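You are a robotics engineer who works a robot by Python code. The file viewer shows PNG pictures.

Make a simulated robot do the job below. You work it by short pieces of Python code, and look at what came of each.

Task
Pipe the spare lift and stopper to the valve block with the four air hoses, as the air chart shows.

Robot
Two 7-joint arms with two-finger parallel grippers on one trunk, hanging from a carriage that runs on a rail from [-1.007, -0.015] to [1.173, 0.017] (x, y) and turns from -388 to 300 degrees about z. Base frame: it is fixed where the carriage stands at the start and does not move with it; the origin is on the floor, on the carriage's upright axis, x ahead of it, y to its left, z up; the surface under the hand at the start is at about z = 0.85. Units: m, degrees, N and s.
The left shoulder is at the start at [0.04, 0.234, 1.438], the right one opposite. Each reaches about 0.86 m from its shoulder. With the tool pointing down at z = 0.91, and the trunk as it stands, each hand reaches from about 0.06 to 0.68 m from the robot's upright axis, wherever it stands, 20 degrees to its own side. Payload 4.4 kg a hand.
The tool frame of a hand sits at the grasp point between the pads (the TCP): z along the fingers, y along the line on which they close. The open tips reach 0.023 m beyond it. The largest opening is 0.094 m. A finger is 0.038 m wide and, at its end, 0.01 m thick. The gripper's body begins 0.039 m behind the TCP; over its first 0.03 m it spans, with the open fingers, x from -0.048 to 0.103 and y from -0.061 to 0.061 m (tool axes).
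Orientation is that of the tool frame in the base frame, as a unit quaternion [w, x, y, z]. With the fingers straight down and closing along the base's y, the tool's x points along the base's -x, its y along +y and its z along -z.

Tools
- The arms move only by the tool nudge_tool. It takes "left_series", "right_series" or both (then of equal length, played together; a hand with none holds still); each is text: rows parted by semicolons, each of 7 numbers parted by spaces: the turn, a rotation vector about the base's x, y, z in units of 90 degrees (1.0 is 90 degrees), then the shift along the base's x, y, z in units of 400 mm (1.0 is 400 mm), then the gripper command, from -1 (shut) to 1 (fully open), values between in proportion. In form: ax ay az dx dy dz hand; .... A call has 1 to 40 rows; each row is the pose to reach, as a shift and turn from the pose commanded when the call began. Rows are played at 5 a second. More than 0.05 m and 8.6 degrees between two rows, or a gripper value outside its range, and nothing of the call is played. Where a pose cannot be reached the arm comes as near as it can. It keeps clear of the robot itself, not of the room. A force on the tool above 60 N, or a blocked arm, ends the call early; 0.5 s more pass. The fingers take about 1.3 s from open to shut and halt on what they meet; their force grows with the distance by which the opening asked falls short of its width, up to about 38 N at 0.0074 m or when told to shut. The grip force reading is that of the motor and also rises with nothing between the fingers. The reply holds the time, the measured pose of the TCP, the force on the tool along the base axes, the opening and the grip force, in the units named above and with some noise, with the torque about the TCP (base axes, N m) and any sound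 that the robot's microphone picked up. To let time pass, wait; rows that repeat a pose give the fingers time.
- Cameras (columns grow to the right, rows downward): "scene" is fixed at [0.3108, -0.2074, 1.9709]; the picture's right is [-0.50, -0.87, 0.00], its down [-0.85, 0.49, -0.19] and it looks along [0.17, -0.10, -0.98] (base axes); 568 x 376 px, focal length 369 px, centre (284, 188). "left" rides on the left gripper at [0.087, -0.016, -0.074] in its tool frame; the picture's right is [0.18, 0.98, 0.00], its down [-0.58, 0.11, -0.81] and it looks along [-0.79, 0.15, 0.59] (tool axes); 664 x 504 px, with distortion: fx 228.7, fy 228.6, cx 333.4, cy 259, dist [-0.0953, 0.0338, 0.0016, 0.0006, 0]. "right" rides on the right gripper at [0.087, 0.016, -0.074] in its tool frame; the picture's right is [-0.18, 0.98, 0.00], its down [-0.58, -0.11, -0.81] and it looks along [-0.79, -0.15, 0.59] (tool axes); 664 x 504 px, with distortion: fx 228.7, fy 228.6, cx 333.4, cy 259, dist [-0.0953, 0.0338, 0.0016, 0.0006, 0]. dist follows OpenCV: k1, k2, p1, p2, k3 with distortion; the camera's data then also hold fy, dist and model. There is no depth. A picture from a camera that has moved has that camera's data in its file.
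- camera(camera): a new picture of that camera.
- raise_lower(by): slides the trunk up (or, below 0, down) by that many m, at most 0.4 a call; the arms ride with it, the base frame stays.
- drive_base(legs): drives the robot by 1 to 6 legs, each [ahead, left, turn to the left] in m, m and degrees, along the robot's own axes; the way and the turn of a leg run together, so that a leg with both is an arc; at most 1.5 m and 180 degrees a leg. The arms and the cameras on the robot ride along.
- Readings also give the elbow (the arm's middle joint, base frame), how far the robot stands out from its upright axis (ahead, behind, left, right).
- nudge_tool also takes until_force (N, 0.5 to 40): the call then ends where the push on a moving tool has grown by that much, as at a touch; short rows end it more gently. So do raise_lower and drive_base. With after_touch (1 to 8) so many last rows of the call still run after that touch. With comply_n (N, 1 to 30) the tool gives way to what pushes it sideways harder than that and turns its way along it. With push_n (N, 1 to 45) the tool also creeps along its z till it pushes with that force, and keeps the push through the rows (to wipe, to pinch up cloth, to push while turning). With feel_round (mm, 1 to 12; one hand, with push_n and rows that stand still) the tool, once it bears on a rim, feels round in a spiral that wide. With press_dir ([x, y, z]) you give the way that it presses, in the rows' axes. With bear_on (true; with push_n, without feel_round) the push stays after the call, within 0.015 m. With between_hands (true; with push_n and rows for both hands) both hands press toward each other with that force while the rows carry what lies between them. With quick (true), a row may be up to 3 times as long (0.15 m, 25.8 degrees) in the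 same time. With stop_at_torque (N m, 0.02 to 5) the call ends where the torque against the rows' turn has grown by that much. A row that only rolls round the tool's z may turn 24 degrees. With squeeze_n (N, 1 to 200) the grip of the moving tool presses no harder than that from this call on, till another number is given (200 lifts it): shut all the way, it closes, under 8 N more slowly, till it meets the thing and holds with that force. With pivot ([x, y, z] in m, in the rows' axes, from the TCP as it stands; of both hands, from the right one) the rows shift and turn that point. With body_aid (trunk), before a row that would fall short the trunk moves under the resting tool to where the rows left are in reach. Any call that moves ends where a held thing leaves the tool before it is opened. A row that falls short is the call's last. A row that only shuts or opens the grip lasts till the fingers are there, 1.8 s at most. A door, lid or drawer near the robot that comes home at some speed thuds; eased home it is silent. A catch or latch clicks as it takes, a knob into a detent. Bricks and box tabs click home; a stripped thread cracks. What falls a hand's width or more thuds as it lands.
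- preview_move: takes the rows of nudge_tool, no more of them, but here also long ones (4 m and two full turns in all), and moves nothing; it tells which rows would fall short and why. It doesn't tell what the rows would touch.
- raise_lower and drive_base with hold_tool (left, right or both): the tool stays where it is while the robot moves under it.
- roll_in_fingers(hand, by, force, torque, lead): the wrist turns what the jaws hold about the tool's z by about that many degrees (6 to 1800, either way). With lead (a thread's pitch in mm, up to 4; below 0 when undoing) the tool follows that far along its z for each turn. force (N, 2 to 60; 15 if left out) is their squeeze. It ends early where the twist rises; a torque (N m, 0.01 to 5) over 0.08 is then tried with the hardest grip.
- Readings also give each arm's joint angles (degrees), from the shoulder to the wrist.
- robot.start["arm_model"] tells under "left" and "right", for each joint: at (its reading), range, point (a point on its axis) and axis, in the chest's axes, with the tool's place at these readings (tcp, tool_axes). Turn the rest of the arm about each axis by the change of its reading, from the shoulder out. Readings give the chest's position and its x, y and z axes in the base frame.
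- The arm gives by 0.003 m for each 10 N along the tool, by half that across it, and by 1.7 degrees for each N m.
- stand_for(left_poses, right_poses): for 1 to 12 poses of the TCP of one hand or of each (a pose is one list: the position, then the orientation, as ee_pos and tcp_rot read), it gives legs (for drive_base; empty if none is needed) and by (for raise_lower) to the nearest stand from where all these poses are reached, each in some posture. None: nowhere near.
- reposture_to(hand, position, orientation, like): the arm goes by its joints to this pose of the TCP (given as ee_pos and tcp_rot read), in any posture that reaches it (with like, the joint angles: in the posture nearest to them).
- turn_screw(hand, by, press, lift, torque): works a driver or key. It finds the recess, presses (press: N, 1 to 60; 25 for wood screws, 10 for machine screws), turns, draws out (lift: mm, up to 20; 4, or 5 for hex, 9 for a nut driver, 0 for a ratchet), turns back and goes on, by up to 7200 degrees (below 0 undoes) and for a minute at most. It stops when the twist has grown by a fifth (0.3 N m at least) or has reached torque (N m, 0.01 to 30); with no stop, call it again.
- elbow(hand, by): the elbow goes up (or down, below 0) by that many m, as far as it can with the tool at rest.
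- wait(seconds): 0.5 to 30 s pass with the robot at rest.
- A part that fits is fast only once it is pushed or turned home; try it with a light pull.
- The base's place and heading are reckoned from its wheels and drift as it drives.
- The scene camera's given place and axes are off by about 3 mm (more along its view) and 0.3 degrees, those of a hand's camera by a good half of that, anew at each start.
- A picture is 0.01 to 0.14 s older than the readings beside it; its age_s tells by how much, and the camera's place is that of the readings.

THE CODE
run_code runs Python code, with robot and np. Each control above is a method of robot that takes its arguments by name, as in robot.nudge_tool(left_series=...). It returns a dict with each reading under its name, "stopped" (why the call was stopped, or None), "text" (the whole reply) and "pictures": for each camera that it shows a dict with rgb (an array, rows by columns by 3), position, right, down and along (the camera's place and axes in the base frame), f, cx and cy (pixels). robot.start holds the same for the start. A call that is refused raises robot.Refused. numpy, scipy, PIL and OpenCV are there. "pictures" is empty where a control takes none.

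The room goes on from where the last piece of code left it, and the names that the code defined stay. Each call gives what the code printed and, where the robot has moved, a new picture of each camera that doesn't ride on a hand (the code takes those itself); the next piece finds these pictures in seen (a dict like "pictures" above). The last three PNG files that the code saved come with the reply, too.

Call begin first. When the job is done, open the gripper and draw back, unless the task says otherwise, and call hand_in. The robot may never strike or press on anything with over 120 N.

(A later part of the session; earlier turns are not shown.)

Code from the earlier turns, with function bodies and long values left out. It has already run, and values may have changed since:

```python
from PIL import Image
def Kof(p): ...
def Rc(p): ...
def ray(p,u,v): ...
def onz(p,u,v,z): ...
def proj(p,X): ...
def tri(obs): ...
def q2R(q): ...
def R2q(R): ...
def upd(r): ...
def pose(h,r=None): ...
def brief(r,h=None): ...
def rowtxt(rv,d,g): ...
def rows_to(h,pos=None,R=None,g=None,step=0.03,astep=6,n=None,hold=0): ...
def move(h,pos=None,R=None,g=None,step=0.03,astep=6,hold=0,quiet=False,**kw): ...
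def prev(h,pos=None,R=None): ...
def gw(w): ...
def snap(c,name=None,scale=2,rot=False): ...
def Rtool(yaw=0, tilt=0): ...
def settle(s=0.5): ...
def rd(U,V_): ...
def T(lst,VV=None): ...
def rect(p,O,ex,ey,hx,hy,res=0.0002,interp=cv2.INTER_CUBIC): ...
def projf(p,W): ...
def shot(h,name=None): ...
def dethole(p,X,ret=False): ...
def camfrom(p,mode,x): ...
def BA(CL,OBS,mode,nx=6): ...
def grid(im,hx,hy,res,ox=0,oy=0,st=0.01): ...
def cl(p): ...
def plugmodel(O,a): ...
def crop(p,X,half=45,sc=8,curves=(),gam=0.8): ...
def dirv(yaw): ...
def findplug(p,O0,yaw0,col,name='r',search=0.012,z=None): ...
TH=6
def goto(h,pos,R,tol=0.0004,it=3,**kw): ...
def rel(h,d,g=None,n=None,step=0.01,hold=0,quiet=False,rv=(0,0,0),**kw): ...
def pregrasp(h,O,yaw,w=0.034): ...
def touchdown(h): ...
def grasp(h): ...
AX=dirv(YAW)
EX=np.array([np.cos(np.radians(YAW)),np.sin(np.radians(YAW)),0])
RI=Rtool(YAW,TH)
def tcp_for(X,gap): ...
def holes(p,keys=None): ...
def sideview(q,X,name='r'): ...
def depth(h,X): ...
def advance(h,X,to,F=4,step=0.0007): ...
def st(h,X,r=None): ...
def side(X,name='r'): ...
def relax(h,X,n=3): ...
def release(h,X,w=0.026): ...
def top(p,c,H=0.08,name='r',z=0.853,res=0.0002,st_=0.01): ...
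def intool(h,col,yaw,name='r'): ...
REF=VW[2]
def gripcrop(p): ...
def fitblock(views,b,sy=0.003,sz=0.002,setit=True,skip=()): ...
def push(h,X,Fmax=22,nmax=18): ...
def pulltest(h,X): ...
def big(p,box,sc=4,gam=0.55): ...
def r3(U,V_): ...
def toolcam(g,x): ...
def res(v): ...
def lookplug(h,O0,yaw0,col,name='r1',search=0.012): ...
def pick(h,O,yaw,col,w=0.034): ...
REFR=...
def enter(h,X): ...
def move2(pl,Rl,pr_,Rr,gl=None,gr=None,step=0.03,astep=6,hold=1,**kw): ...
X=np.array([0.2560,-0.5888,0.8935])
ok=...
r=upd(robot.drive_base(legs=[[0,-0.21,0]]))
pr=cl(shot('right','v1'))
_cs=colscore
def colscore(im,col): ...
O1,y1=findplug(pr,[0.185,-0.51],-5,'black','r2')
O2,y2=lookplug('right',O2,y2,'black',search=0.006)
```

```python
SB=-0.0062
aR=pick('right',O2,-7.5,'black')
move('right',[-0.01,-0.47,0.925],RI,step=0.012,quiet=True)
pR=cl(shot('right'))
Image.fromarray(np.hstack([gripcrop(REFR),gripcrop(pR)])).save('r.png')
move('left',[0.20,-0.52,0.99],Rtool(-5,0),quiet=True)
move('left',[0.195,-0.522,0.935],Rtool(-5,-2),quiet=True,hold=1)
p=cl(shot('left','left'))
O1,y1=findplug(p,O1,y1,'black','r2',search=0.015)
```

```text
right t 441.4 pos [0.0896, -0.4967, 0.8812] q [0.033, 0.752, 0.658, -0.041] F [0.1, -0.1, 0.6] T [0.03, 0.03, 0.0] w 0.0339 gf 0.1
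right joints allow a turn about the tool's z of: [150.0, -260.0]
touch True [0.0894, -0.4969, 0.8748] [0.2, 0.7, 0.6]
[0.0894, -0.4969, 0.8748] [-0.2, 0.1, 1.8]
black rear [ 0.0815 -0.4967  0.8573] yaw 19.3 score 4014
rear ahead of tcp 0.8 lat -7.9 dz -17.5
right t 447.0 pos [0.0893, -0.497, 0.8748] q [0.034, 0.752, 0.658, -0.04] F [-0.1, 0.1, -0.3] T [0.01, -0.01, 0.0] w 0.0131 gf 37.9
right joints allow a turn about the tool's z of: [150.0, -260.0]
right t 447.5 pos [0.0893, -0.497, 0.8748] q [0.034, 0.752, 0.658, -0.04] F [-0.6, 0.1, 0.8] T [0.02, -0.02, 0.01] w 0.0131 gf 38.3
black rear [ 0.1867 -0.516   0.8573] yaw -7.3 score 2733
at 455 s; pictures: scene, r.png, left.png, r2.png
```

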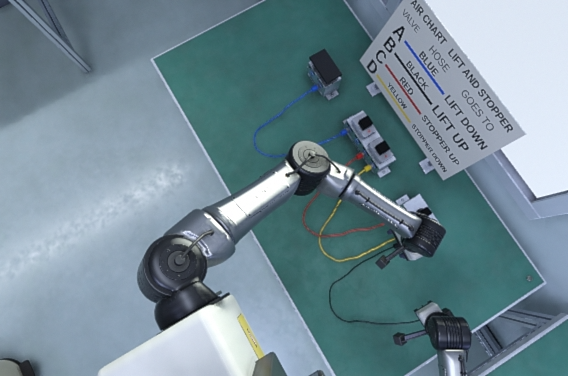

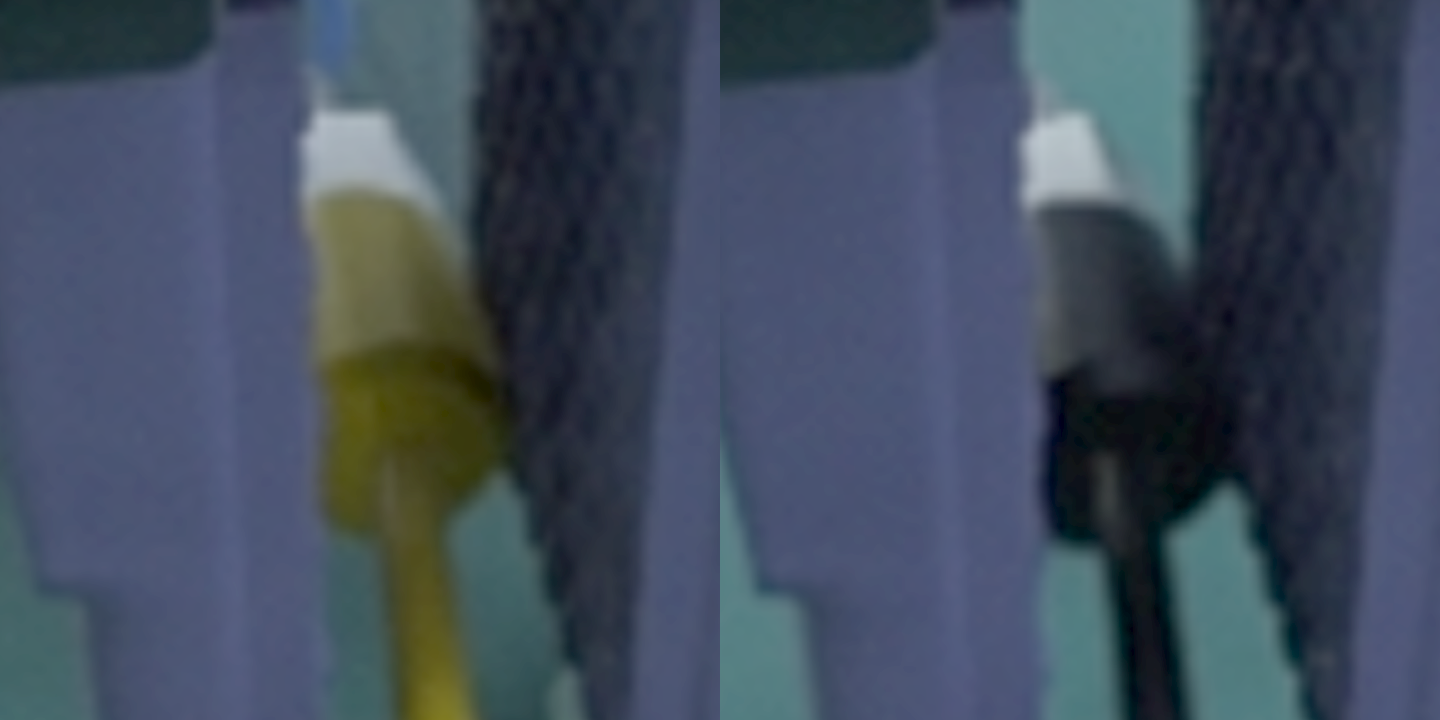

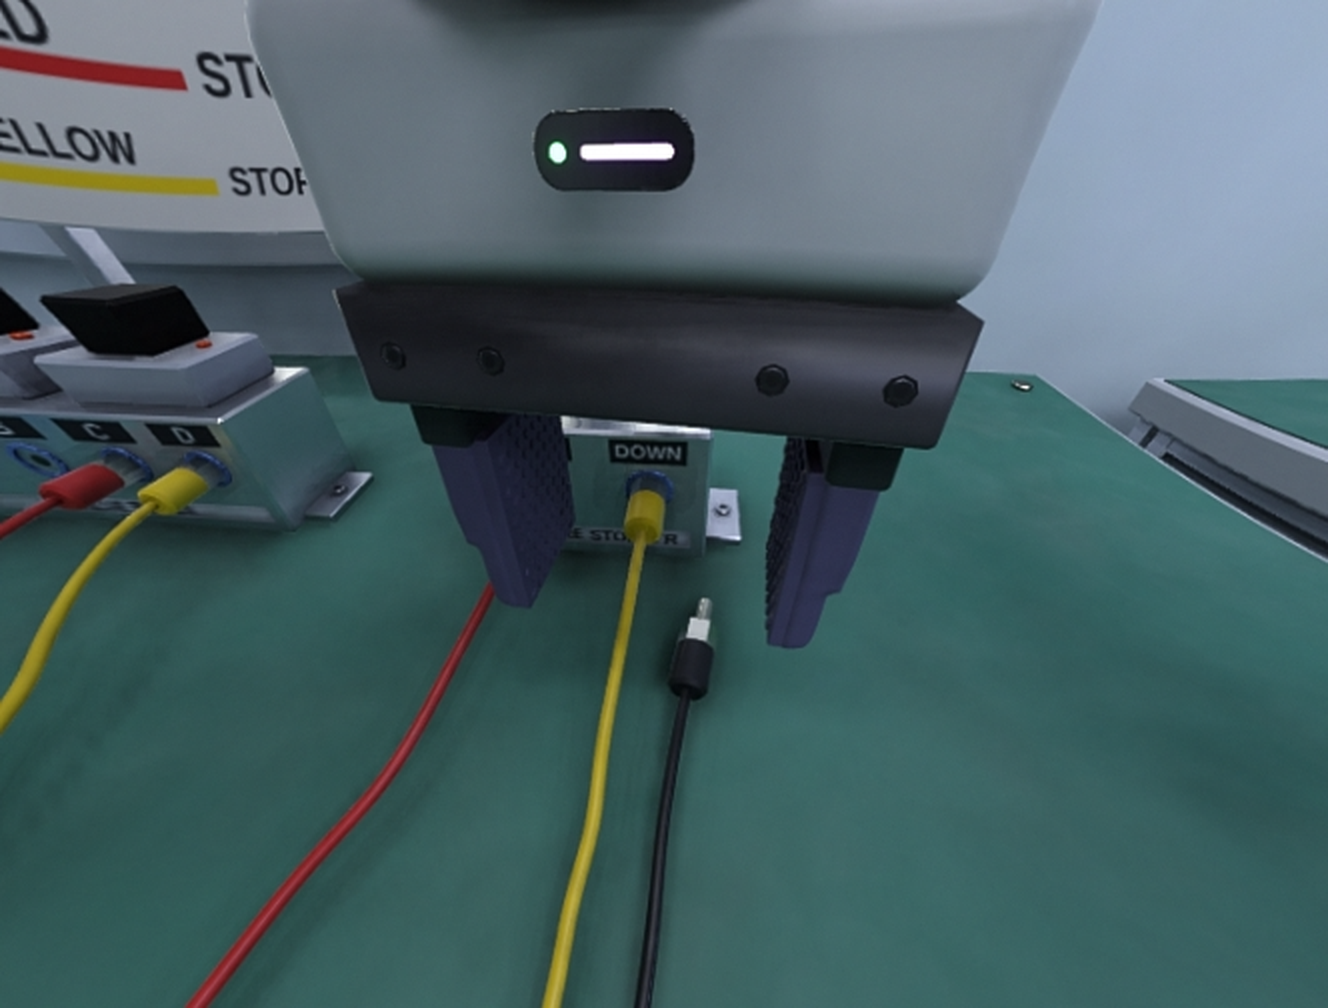

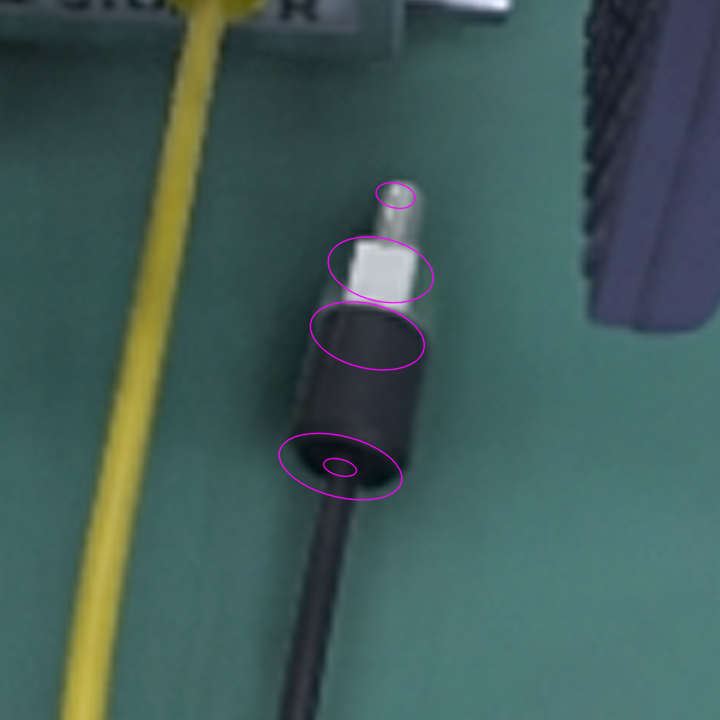

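```python
SB=-0.0055
gy=-7.5;c=O1+dirv(gy)*SB+[-0.0025,0,0]
move('left',[c[0],c[1],0.925],Rtool(gy,TH),g=gw(0.024),quiet=True,hold=3)
goto('left',[c[0],c[1],0.893],Rtool(gy,TH),step=0.008)
p=cl(shot('left','v1'))
r=move('left',[c[0],c[1],0.881],Rtool(gy,TH),step=0.0015,until_force=3)
if not r['stopped']: r=touchdown('left')
p=cl(shot('left','v2'));Image.fromarray(np.hstack([gripcrop(REF),gripcrop(p)])).save('r.png')
```

```text
left t 460.8 pos [0.1852, -0.5113, 0.8794] q [0.035, 0.751, 0.658, -0.037] F [0.3, -0.5, 0.1] T [0.03, 0.01, -0.01] w 0.0246 gf 0.2
left joints allow a turn about the tool's z of: [240.0, -150.0]
touch True [0.1856, -0.5115, 0.8749] [-0.2, 0.2, 0.9]
[0.1856, -0.5115, 0.8749] [-0.6, -0.6, 1.1]
at 464 s; pictures: scene, v1.png, v2.png, r.png
```

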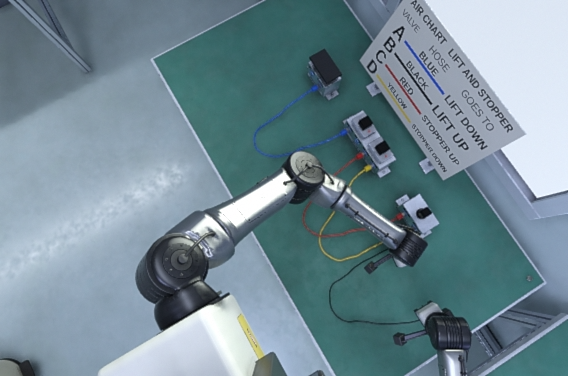

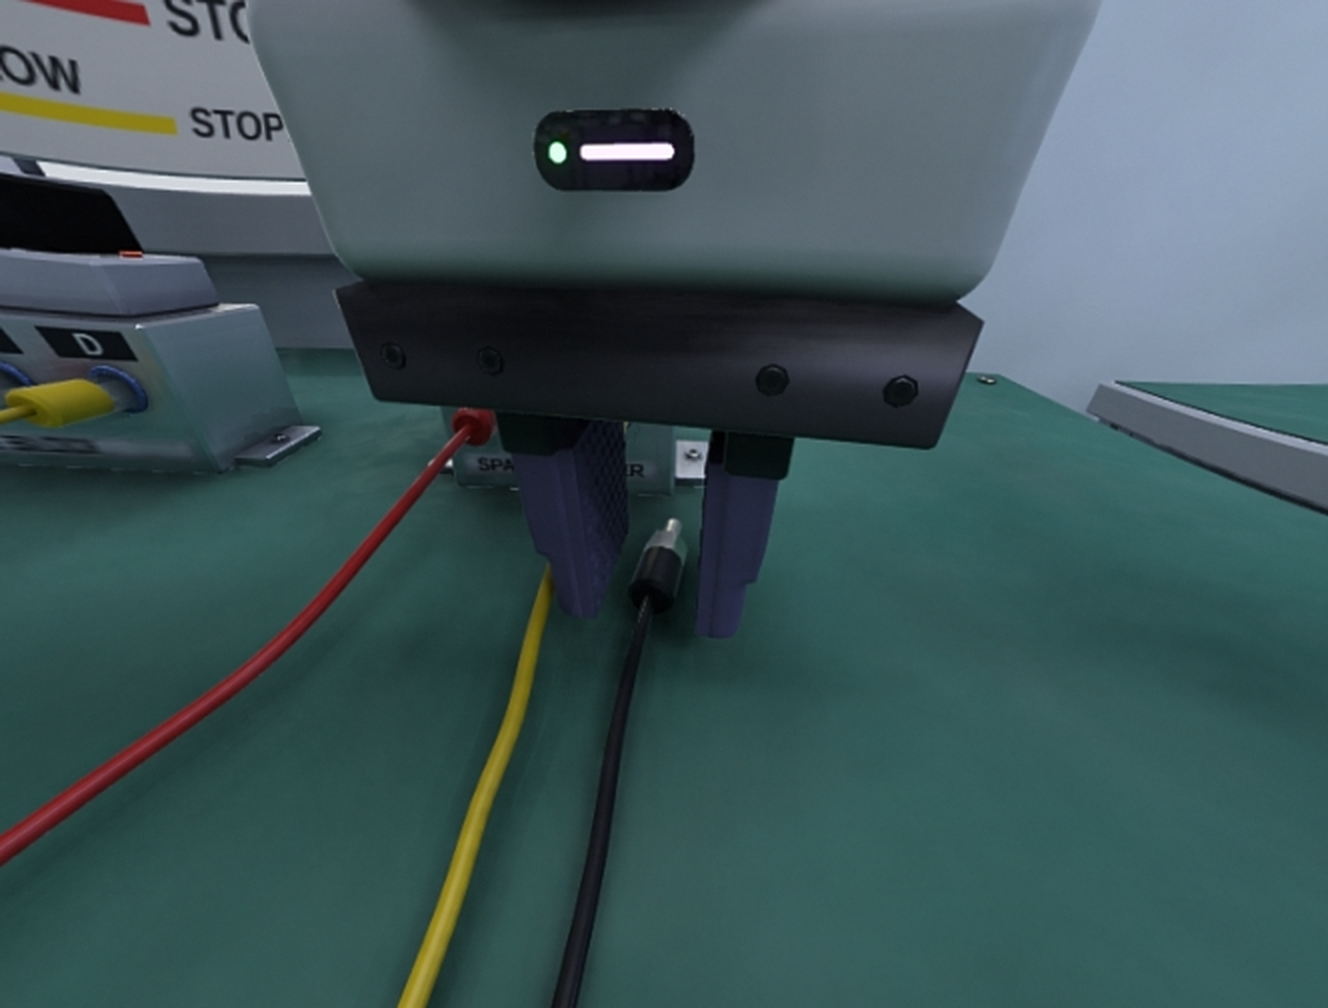

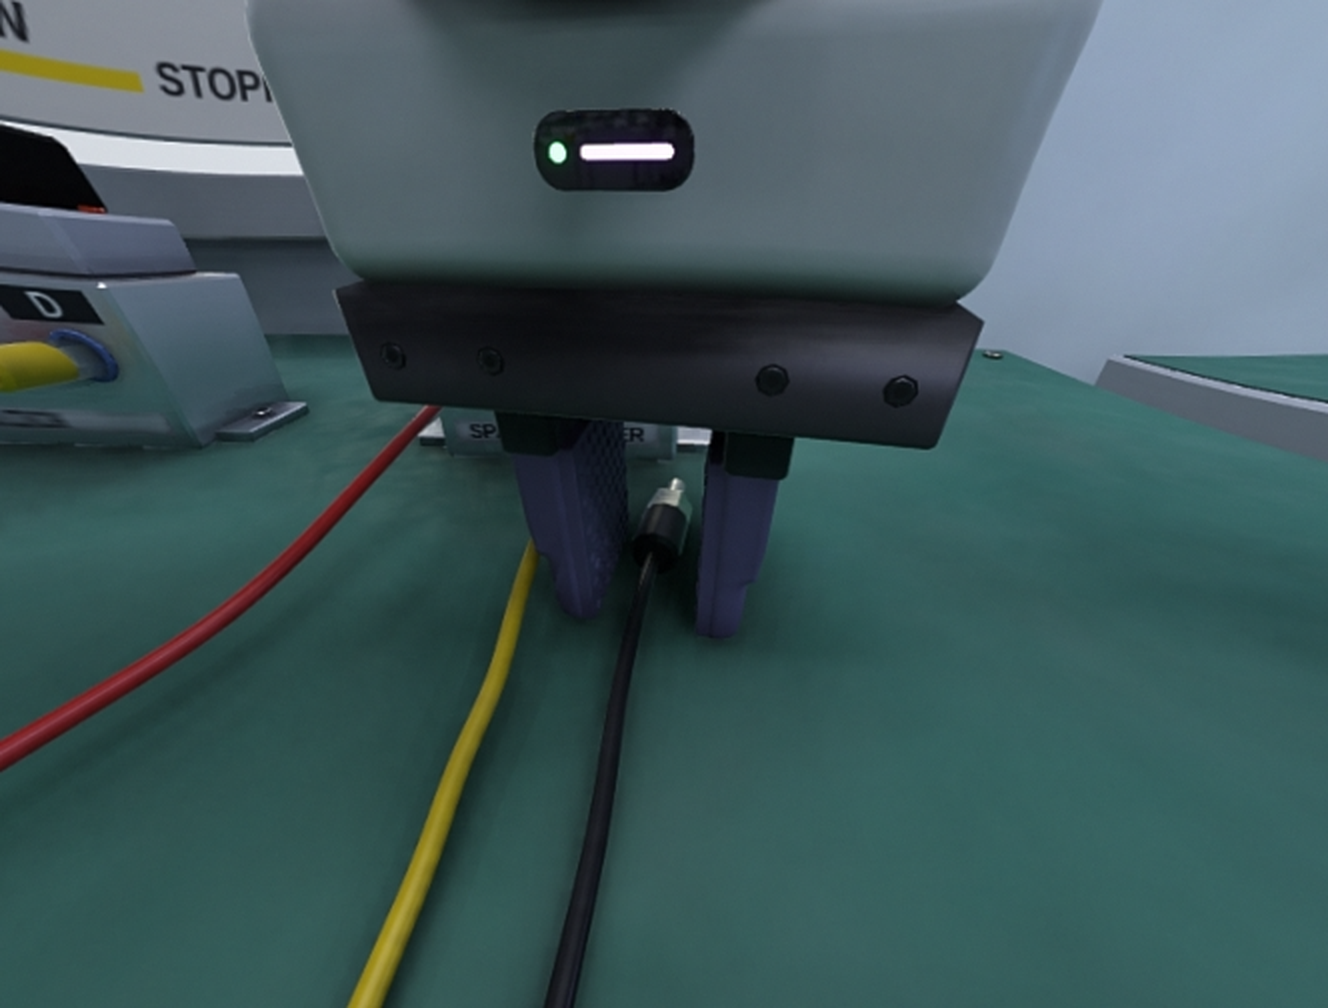

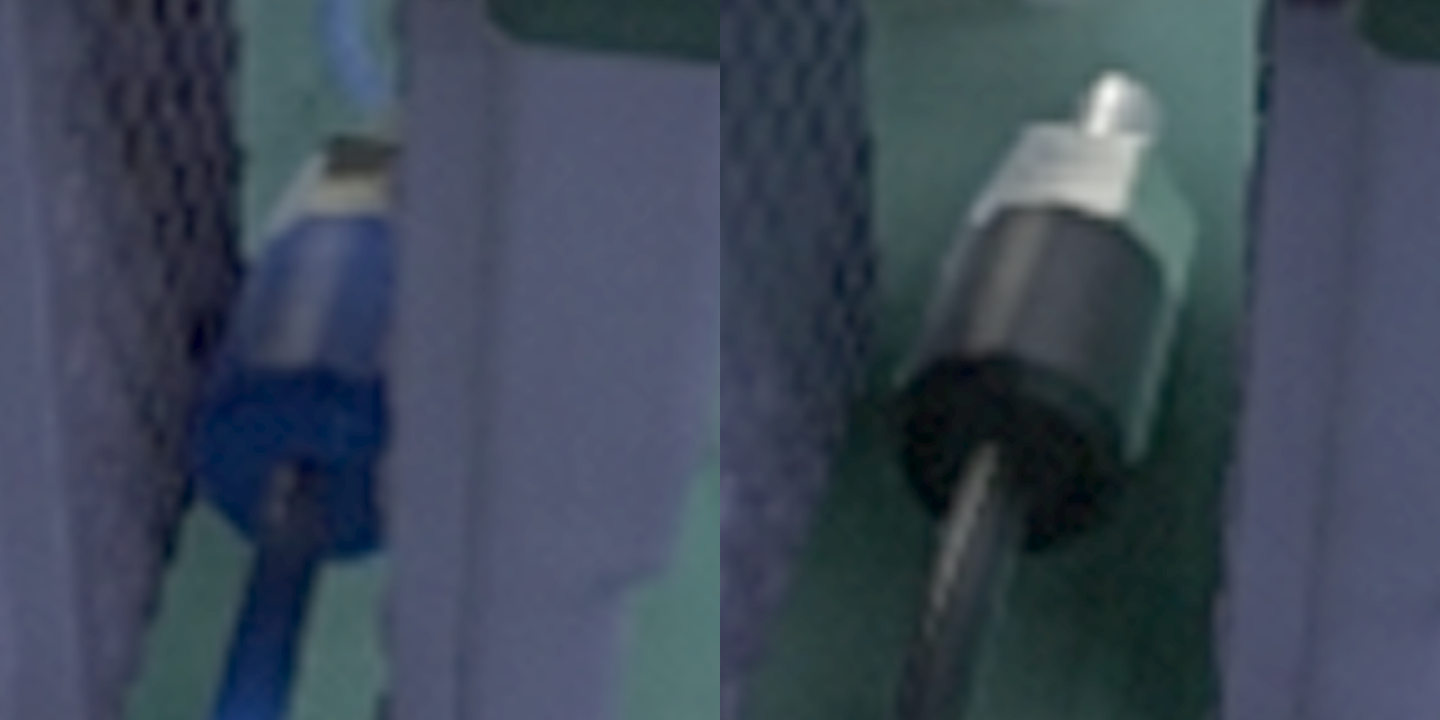

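```python
grasp('left')
rel('left',[-0.008,0.003,0.008],n=2,quiet=True)
rel('left',[-0.004,0.01,0.045],step=0.01,quiet=True)
pL=cl(shot('left'))
Image.fromarray(np.hstack([gripcrop(REF),gripcrop(pL)])).save('r.png')
move2([0.19,-0.46,1.0],RI,[-0.03,-0.46,1.0],RI,step=0.015)
r=upd(robot.raise_lower(by=0.17));brief(r)
p=shot('left','left')
```

```text
left t 465.8 pos [0.1855, -0.5115, 0.8749] q [0.035, 0.751, 0.658, -0.037] F [1.1, -0.8, -0.7] T [0.04, -0.01, -0.01] w 0.0135 gf 37.9
left joints allow a turn about the tool's z of: [240.0, -150.0]
left t 466.3 pos [0.1855, -0.5115, 0.8749] q [0.035, 0.751, 0.658, -0.037] F [-0.1, -0.2, -0.2] T [0.02, -0.02, 0.0] w 0.0135 gf 38.5
left t 470.9 pos [0.1877, -0.4603, 1.001] q [0.039, 0.703, 0.709, -0.037] F [0.6, 0.4, 0.4] T [-0.01, -0.02, 0.0] w 0.0135 gf 38.4
right t 470.9 pos [-0.0288, -0.4617, 1.0002] q [0.037, 0.702, 0.711, -0.035] F [0.7, -0.4, -0.8] T [-0.05, 0.01, 0.01] w 0.0131 gf 37.8
left joints allow a turn about the tool's z of: [260.0, -110.0] | right joints allow a turn about the tool's z of: [130.0, -240.0]
left t 473.6 pos [0.1873, -0.4606, 1.1704] q [0.039, 0.703, 0.709, -0.037] F [-0.1, 0.0, 0.3] T [-0.02, 0.01, 0.0] w 0.0135 gf 37.8
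right t 473.6 pos [-0.0292, -0.4609, 1.1698] q [0.037, 0.702, 0.711, -0.035] F [-0.1, -0.7, 0.3] T [-0.02, -0.01, -0.02] w 0.0131 gf 38.1
at 474 s; pictures: scene, r.png, left.png
```

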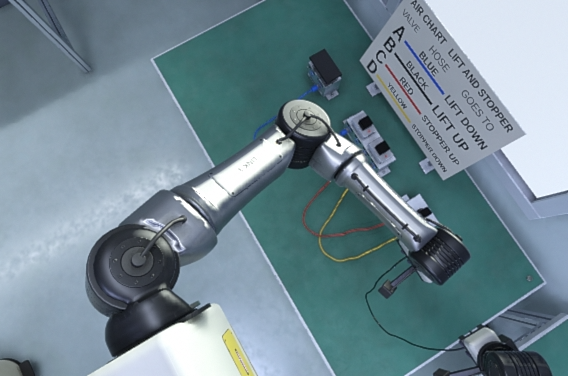

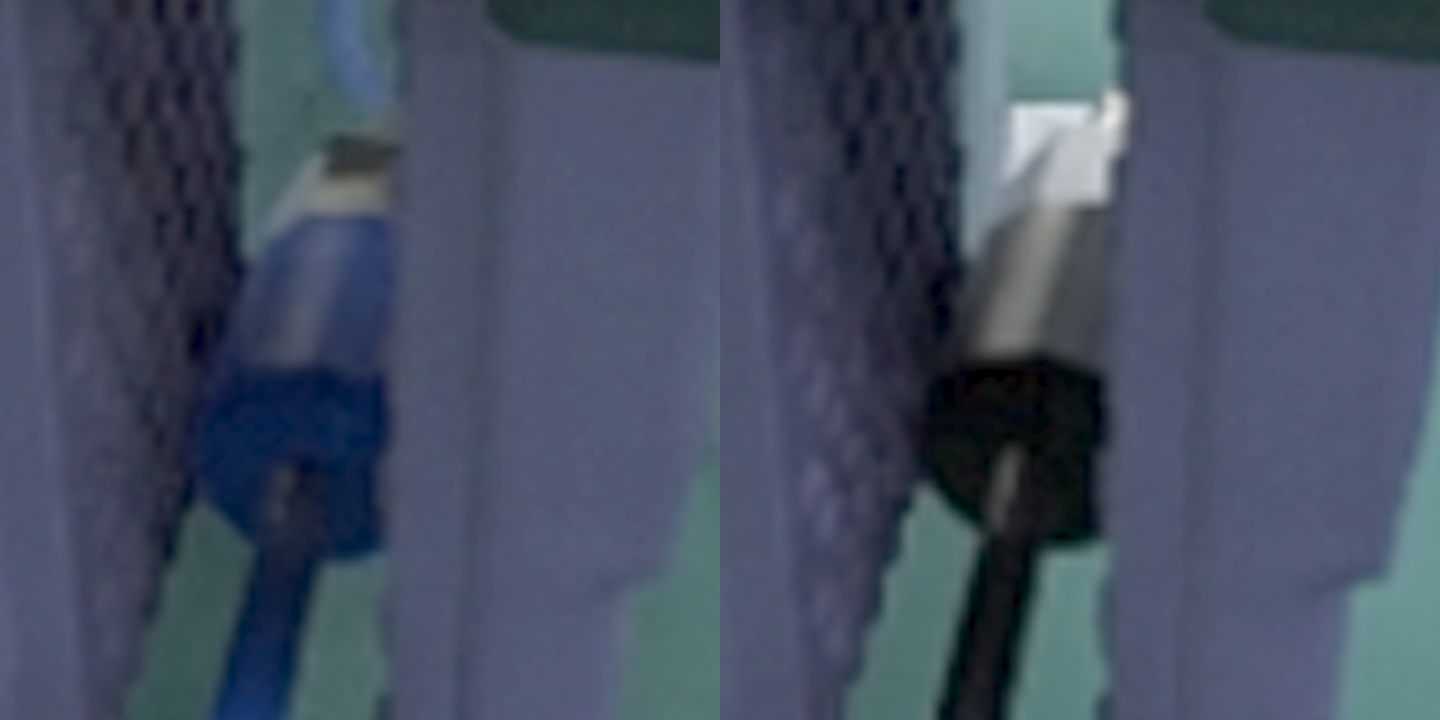

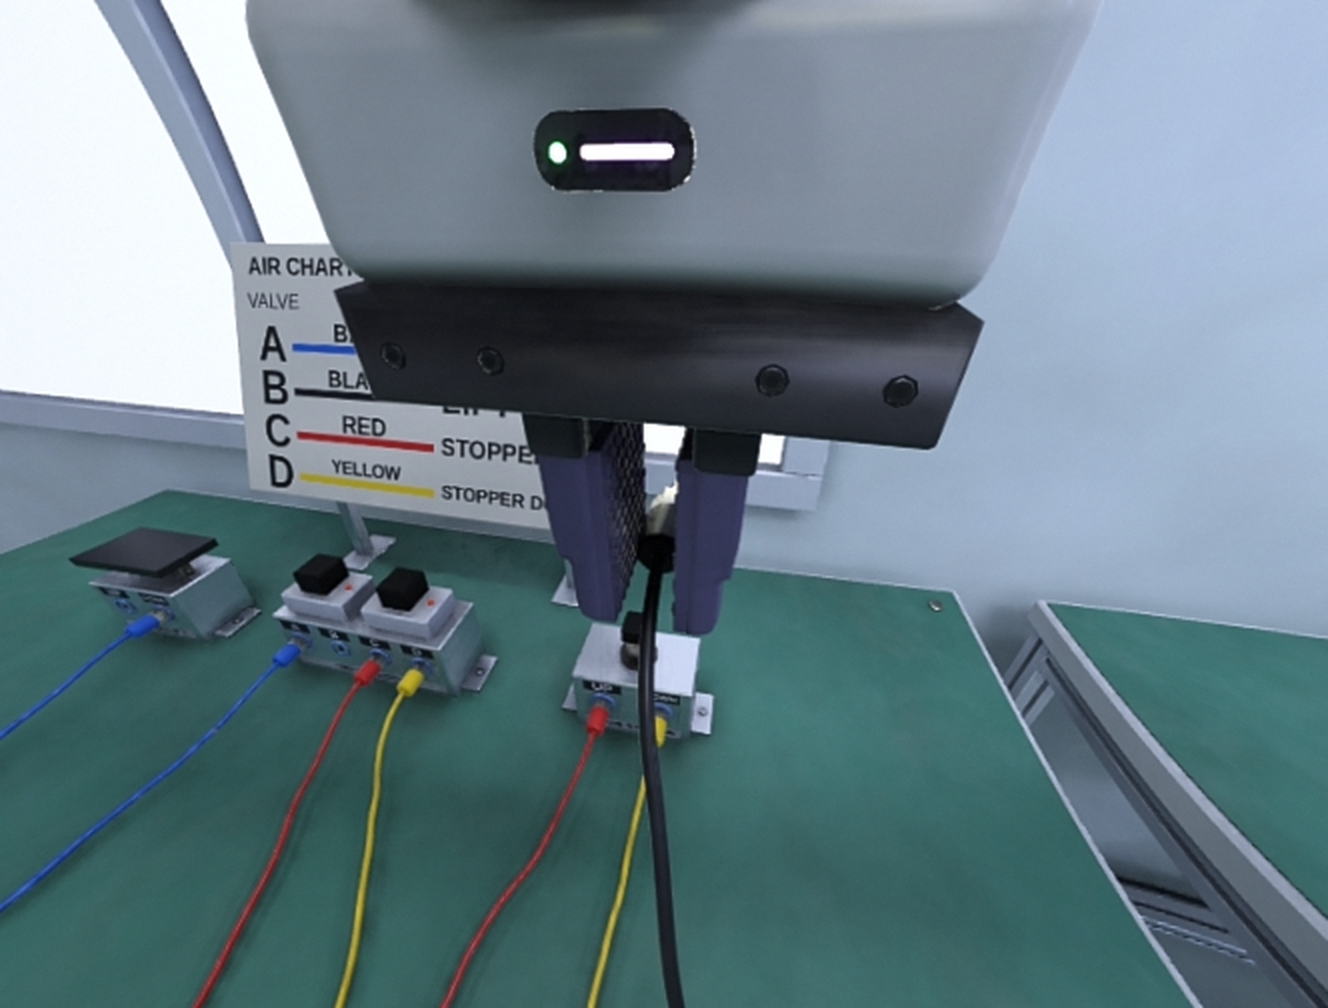

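```python
r=upd(robot.drive_base(legs=[[0,0.48,0]]));brief(r);print(r['robot x, y, heading'])
move2([0.777,-0.35,1.13],RI,[0.514,-0.35,1.13],RI,step=0.015)
r=upd(robot.raise_lower(by=-0.08))
move2([0.777,-0.42,1.04],RI,[0.514,-0.42,1.04],RI,step=0.012)
r=upd(robot.raise_lower(by=-0.09))
move2([0.777,-0.49,0.935],RI,[0.514,-0.49,0.935],RI,step=0.012)
goto('right',[0.47,-0.52,0.937],RI,step=0.012,it=1)
pr=cl(shot('right','right'));holes(pr,['B','LU'])
goto('left',[0.818,-0.52,0.915],RI,step=0.012,it=1)
pl=cl(shot('left','left'));holes(pl,['LU','B'])
```

```text
left t 477.4 pos [0.6707, -0.4533, 1.1702] q [0.038, 0.7, 0.712, -0.037] F [0.0, 0.0, 0.6] T [-0.01, -0.02, 0.01] w 0.0135 gf 38.1
right t 477.4 pos [0.4521, -0.4553, 1.1702] q [0.037, 0.7, 0.713, -0.035] F [-0.2, 0.3, -1.1] T [0.0, 0.03, -0.01] w 0.0131 gf 38.4
[0.6399, 0.0114, -89.7]
left t 480.2 pos [0.7766, -0.3499, 1.1311] q [0.038, 0.7, 0.712, -0.037] F [-0.4, 0.4, 0.9] T [-0.03, 0.0, 0.0] w 0.0135 gf 38.1
right t 480.2 pos [0.5149, -0.3512, 1.1297] q [0.037, 0.7, 0.713, -0.034] F [-0.6, -0.4, -0.2] T [-0.04, -0.02, -0.01] w 0.0131 gf 38.5
left joints allow a turn about the tool's z of: [290.0, -110.0] | right joints allow a turn about the tool's z of: [120.0, -290.0]
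left t 483.5 pos [0.7768, -0.4206, 1.0399] q [0.039, 0.7, 0.712, -0.038] F [-0.6, -0.1, -0.1] T [0.01, 0.02, 0.02] w 0.0135 gf 38.2
right t 483.5 pos [0.5162, -0.4195, 1.0394] q [0.038, 0.702, 0.71, -0.039] F [-0.5, -0.4, -0.5] T [0.03, 0.0, -0.01] w 0.0131 gf 38.3
left joints allow a turn about the tool's z of: [270.0, -130.0] | right joints allow a turn about the tool's z of: [130.0, -270.0]
left t 487.0 pos [0.7782, -0.4909, 0.9337] q [0.035, 0.703, 0.71, -0.036] F [0.1, 0.2, -1.0] T [-0.01, -0.04, -0.02] w 0.0134 gf 37.9
right t 487.0 pos [0.5148, -0.4898, 0.9333] q [0.038, 0.702, 0.71, -0.04] F [0.2, 0.0, 0.3] T [0.0, 0.01, 0.03] w 0.0131 gf 37.9
left joints allow a turn about the tool's z of: [250.0, -160.0] | right joints allow a turn about the tool's z of: [160.0, -250.0]
   B at [ 0.5125 -0.5855  0.8925] off [-1.5  0.   0.4] dia 6.9
   LU at [ 0.7756 -0.5796  0.8937] off [-1.7  0.   0.7] dia 6.8
at 491 s; pictures: scene, right.png, left.png
```

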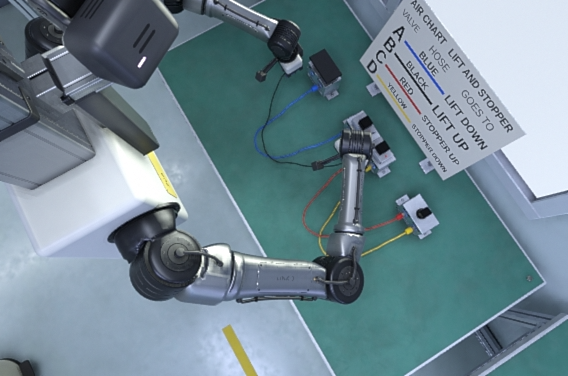

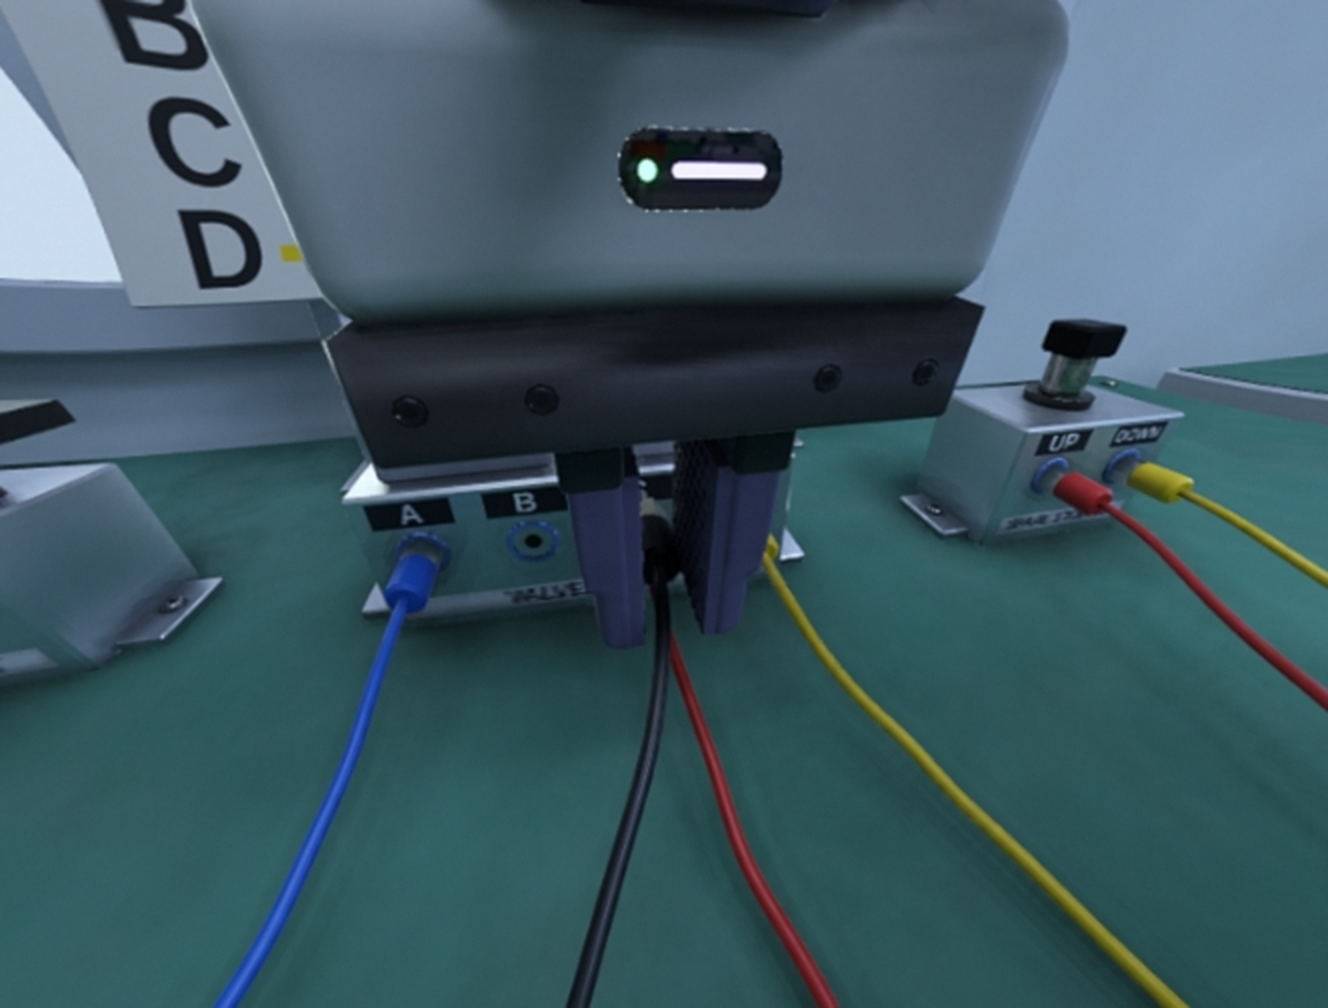

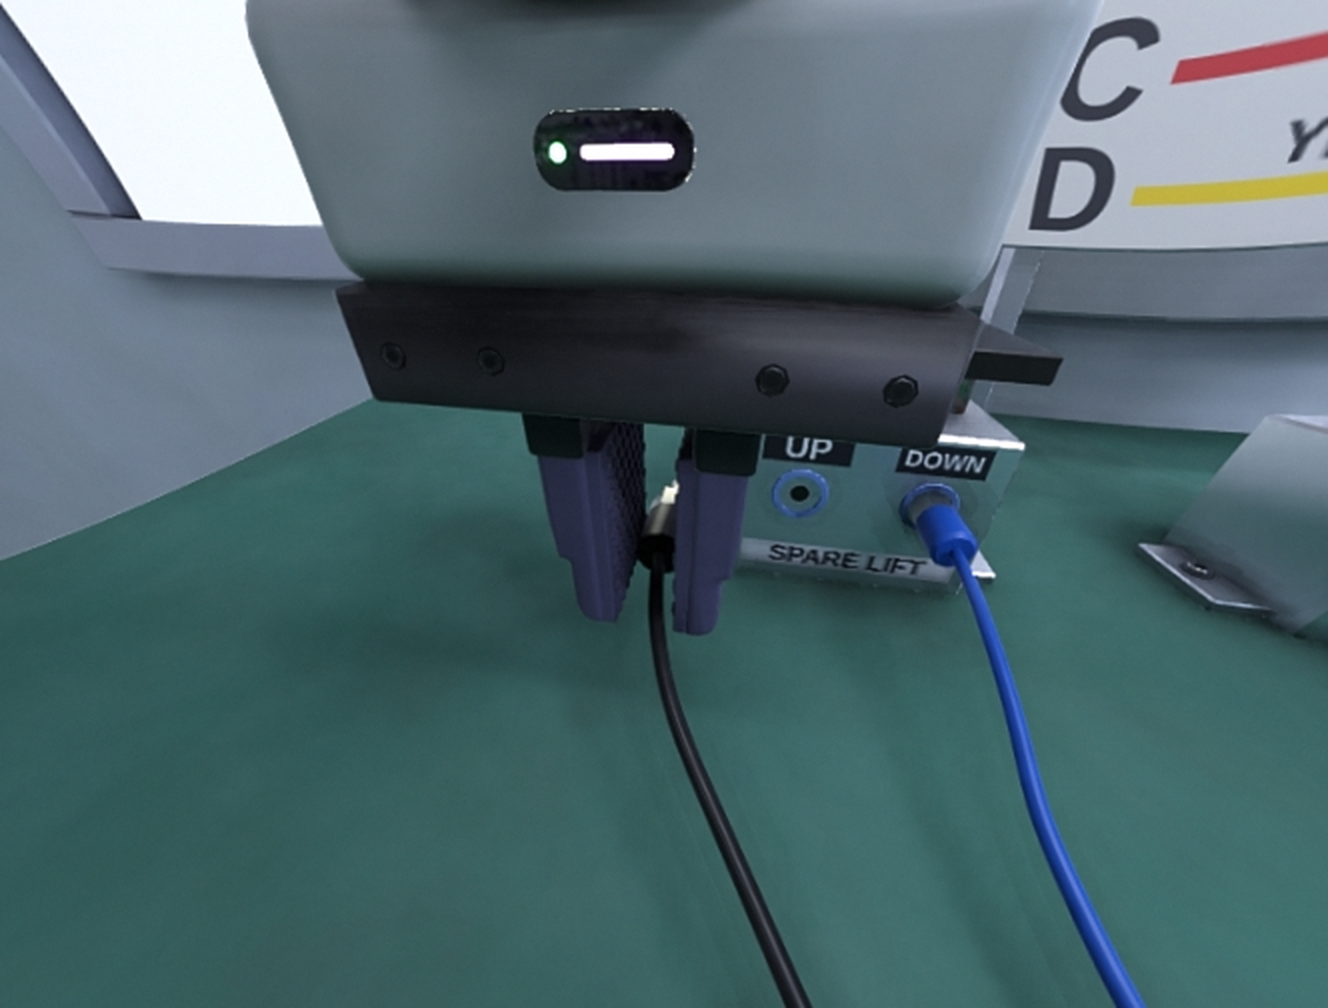

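```python
def enter2(h,X):
    d=enter(h,X)
    for i in range(2):
        if d>2.8: break
        F=np.array(settle(1.0)[h+'_wrist_force']);Fl=EX*(F@EX)+[0,0,F[2]]
        if np.linalg.norm(Fl)<1.2: break
        rel(h,Fl/np.linalg.norm(Fl)*0.0007,hold=2,quiet=True);st(h,X)
        rel(h,AX*0.006,step=0.0006,until_force=4,quiet=True);settle();st(h,X);d=depth(h,X)[1]
    return d
TIPD=0.047;HZ=0.0165
XB=X=np.array([0.5122,-0.5846,0.8930])
move('right',[0.512,-0.52,0.93],RI,step=0.01,quiet=True)
goto('right',tcp_for(X,0.007),RI,step=0.008)
d=enter2('right',X);ok=False
if d>2.8:
    ok=push('right',X)
    if ok: ok=pulltest('right',X)
if ok:
    relax('right',X);release('right',X,0.024)
p=cl(shot('right','right'));Image.fromarray(gripcrop(p)).save('r.png')
```

```text
lat,depth,z [ 2.3 -1.8  0.6] F [0.0, -0.6, -1.6] T [0.0, 0.02, -0.01] w 0.0131 None []
lat,depth,z [-1.4 -2.3  0.8] F [0.0, 0.0, -0.2] T [-0.01, 0.0, -0.02] w 0.0131 None []
lat,depth,z [-0.8  1.6 -0.7] F [2.6, 0.8, 0.0] T [-0.03, -0.06, 0.11] w 0.0131 stopped in row 9 (right hand): the force on the tool changed by as muc []
lat,depth,z [-0.9  1.6 -0.7] F [1.9, 0.7, -0.5] T [0.02, -0.05, 0.1] w 0.0131 []
lat,depth,z [-0.8  1.4 -0.7] F [0.8, 1.4, 0.3] T [0.03, -0.01, 0.05] w 0.0131 []
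lat,depth,z [-0.3  2.  -0.6] F [0.3, 3.2, 1.8] T [0.04, -0.04, 0.04] w 0.0131 []
lat,depth,z [ 0.2  0.1 -0.2] F [0.1, 0.6, 0.2] T [0.0, -0.04, 0.02] w 0.0131 []
lat,depth,z [0.8 3.2 0.1] F [0.4, -0.6, -0.9] T [-0.01, 0.0, 0.02] w 0.0131 []
lat,depth,z [0.7 3.2 0.1] F [0.6, 3.2, 2.6] T [0.02, -0.05, 0.04] w 0.0131 []
lat,depth,z [0.2 5.7 0.1] F [0.8, 2.6, -0.9] T [0.09, 0.01, 0.02] w 0.0131 []
lat,depth,z [ 0.3  7.9 -0.7] F [0.5, 4.9, 1.2] T [0.04, -0.02, -0.01] w 0.0131 []
lat,depth,z [ 0.2  8.4 -0.5] F [0.9, 6.4, 0.2] T [0.05, 0.02, 0.03] w 0.0131 []
lat,depth,z [-0.   8.   0.6] F [-0.2, 9.0, 2.1] T [0.08, 0.0, -0.04] w 0.0131 []
lat,depth,z [ 1.7 10.   0.7] F [0.5, 12.3, 2.7] T [0.09, -0.04, 0.01] w 0.0131 []
lat,depth,z [ 0.8 10.7  0. ] F [0.7, 8.5, 2.5] T [0.08, -0.03, 0.04] w 0.0131 []
lat,depth,z [ 0.5 11.9  0.4] F [0.9, 9.1, 2.4] T [0.07, -0.02, 0.04] w 0.0131 ['heard: snap']
lat,depth,z [ 0.5 12.4  0.5] F [-0.1, 13.5, 4.1] T [0.09, -0.03, 0.05] w 0.0131 []
lat,depth,z [ 0.5 12.4  0.5] F [2.1, 15.5, 2.1] T [0.07, 0.01, 0.01] w 0.0131 []
lat,depth,z [ 0.5 12.3  0.3] F [0.9, -0.3, -2.6] T [0.15, 0.0, 0.07] w 0.0131 []
lat,depth,z [ 0.5 12.3  0.2] F [2.8, -1.4, -3.9] T [0.11, -0.04, 0.07] w 0.0131 []
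lat,depth,z [ 0.5 12.2  0.1] F [2.3, -4.3, -3.4] T [0.08, -0.06, 0.09] w 0.0131 []
lat,depth,z [ 0.5 12.2  0.1] F [1.8, -5.5, -3.4] T [0.09, -0.01, 0.08] w 0.0131 []
holds True
lat,depth,z [ 0.5 12.2  0.1] F [3.2, -1.3, -0.4] T [0.02, -0.03, 0.05] w 0.0131 []
lat,depth,z [ 0.6 12.1  0. ] F [1.0, 0.4, 2.7] T [-0.04, -0.01, 0.02] w 0.0131 []
lat,depth,z [ 0.6 12.2  0.1] F [0.0, 0.9, 0.0] T [-0.02, 0.0, 0.02] w 0.0131 []
lat,depth,z [ 0.6 12.2  0.1] F [0.6, 1.0, -0.1] T [0.0, 0.01, 0.01] w 0.0244 []
lat,depth,z [ 2.6 -4.4 38.8] F [-0.2, -0.5, 0.0] T [0.01, 0.01, -0.01] w 0.0244 []
at 525 s; pictures: scene, right.png, r.png
```

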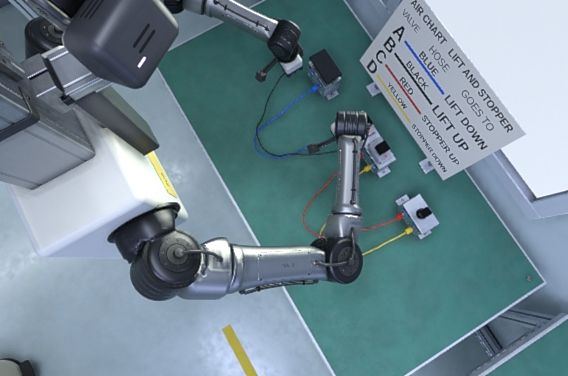

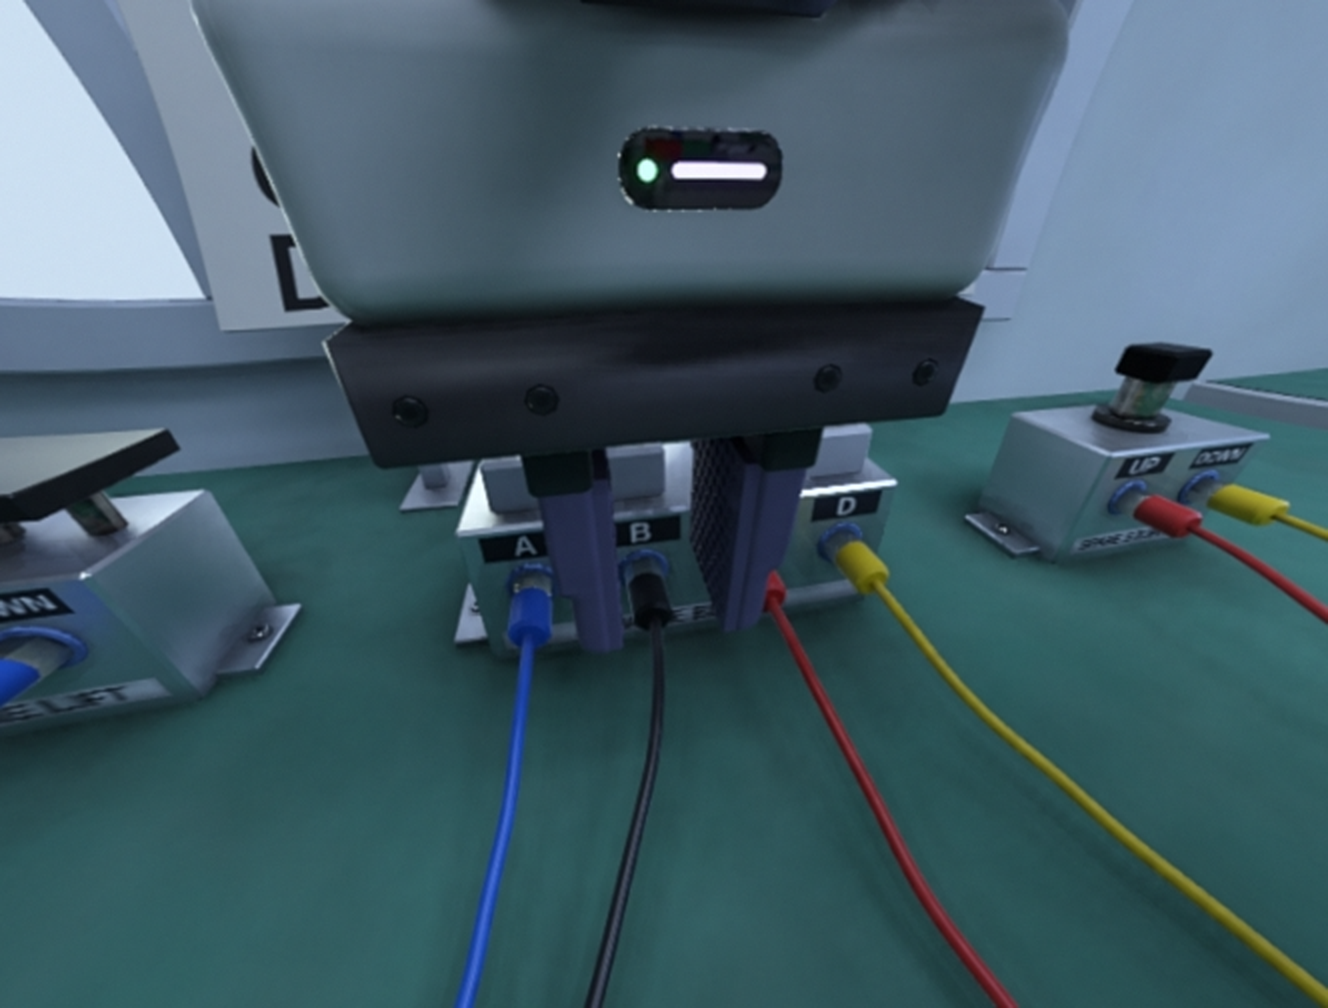

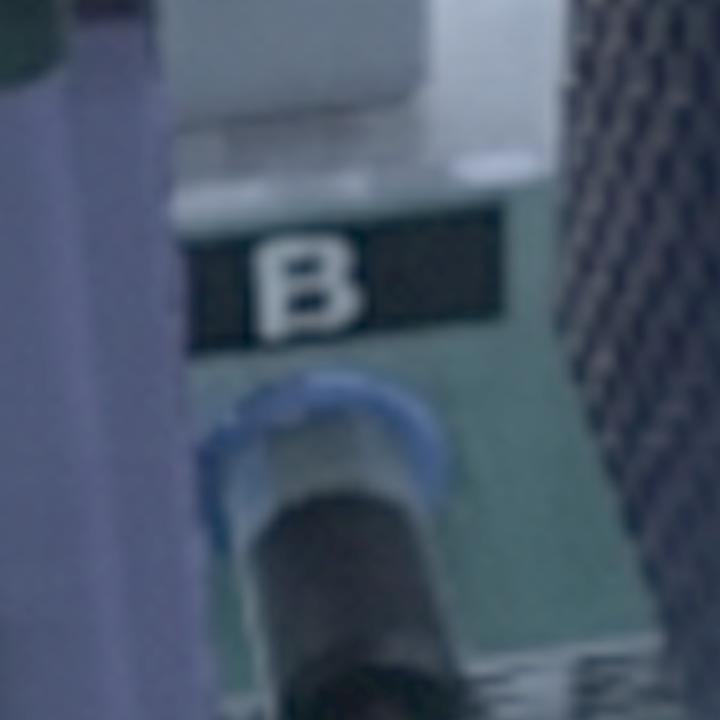

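```python
move('right',[0.47,-0.48,1.03],Rtool(0,0),g=1,quiet=True)
pl=cl(shot('left'));hh=holes(pl,['LU'])
TIPD=0.0468;HZ=0.0165
X=np.array([hh['LU'][1][0]-0.0003,-0.5802,0.5*(hh['LU'][1][2]-0.0003+0.8934)]);print(X)
goto('left',tcp_for(X,0.007),RI,step=0.008)
d=enter2('left',X);ok=False
if d>2.8:
    ok=push('left',X)
    if ok: ok=pulltest('left',X)
if ok:
    relax('left',X);release('left',X,0.024)
p=cl(shot('left','left'));Image.fromarray(gripcrop(p)).save('r.png')
```

```text
LU at [ 0.7748 -0.5796  0.893 ] off [-2.5  0.   0. ] dia 6.8
[ 0.7745 -0.5802  0.8931]
lat,depth,z [ 0.5 -4.7  0.6] F [0.3, 0.1, -0.1] T [0.01, 0.01, -0.01] w 0.0134 None []
lat,depth,z [-0.4  4.1 -0.4] F [1.8, 2.0, -0.5] T [-0.02, 0.01, 0.06] w 0.0134 stopped in row 17 (left hand): the force on the tool changed by as muc []
lat,depth,z [-0.3  4.1 -0.3] F [0.6, -1.2, -2.2] T [0.09, 0.0, 0.02] w 0.0134 []
lat,depth,z [1.3 6.  0.2] F [0.6, 3.6, 0.2] T [0.02, -0.02, 0.04] w 0.0134 []
lat,depth,z [-0.   8.2 -0.6] F [1.3, 3.2, 0.6] T [0.0, -0.06, 0.04] w 0.0134 []
lat,depth,z [ 0.7  8.  -1.4] F [2.0, 5.4, 1.2] T [0.04, -0.01, 0.07] w 0.0134 []
lat,depth,z [0.4 9.5 0.7] F [1.3, 7.6, 2.9] T [0.0, 0.0, 0.1] w 0.0134 []
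lat,depth,z [ 0.  10.4  0.1] F [2.0, 9.4, 0.1] T [0.11, -0.05, 0.08] w 0.0134 []
lat,depth,z [ 0.4 10.5  0.5] F [1.9, 11.9, 4.2] T [0.03, -0.08, 0.06] w 0.0134 []
lat,depth,z [-0.3 12.2 -0.4] F [1.4, 8.6, 0.9] T [0.12, -0.03, 0.07] w 0.0134 ['heard: snap']
lat,depth,z [ 0.9 13.9  0.2] F [0.6, 10.0, 1.1] T [0.12, -0.02, 0.05] w 0.0134 []
lat,depth,z [ 0.9 13.9  0.1] F [1.4, 13.7, 4.0] T [0.06, -0.02, 0.07] w 0.0134 []
lat,depth,z [ 0.9 14.   0.2] F [1.7, 18.9, 4.8] T [0.05, -0.01, 0.05] w 0.0134 []
lat,depth,z [ 0.9 13.8 -0.1] F [0.6, 0.4, -0.7] T [0.04, 0.0, 0.05] w 0.0134 []
lat,depth,z [ 0.9 13.8 -0.2] F [-0.4, -2.6, -1.2] T [0.05, -0.01, -0.01] w 0.0134 []
lat,depth,z [ 0.9 13.7 -0.3] F [-0.9, -9.0, -3.2] T [-0.01, 0.01, 0.01] w 0.0134 []
holds True
lat,depth,z [ 0.9 13.7 -0.1] F [0.7, 1.3, 1.2] T [-0.02, -0.02, 0.04] w 0.0134 []
lat,depth,z [-0.1 15.  -0.8] F [-0.7, 0.4, -0.2] T [-0.01, 0.03, 0.03] w 0.0242 []
lat,depth,z [ 0.  -3.  37.4] F [-0.2, 0.0, 0.3] T [-0.03, 0.04, -0.02] w 0.0242 []
at 550 s; pictures: scene, left.png, r.png
```

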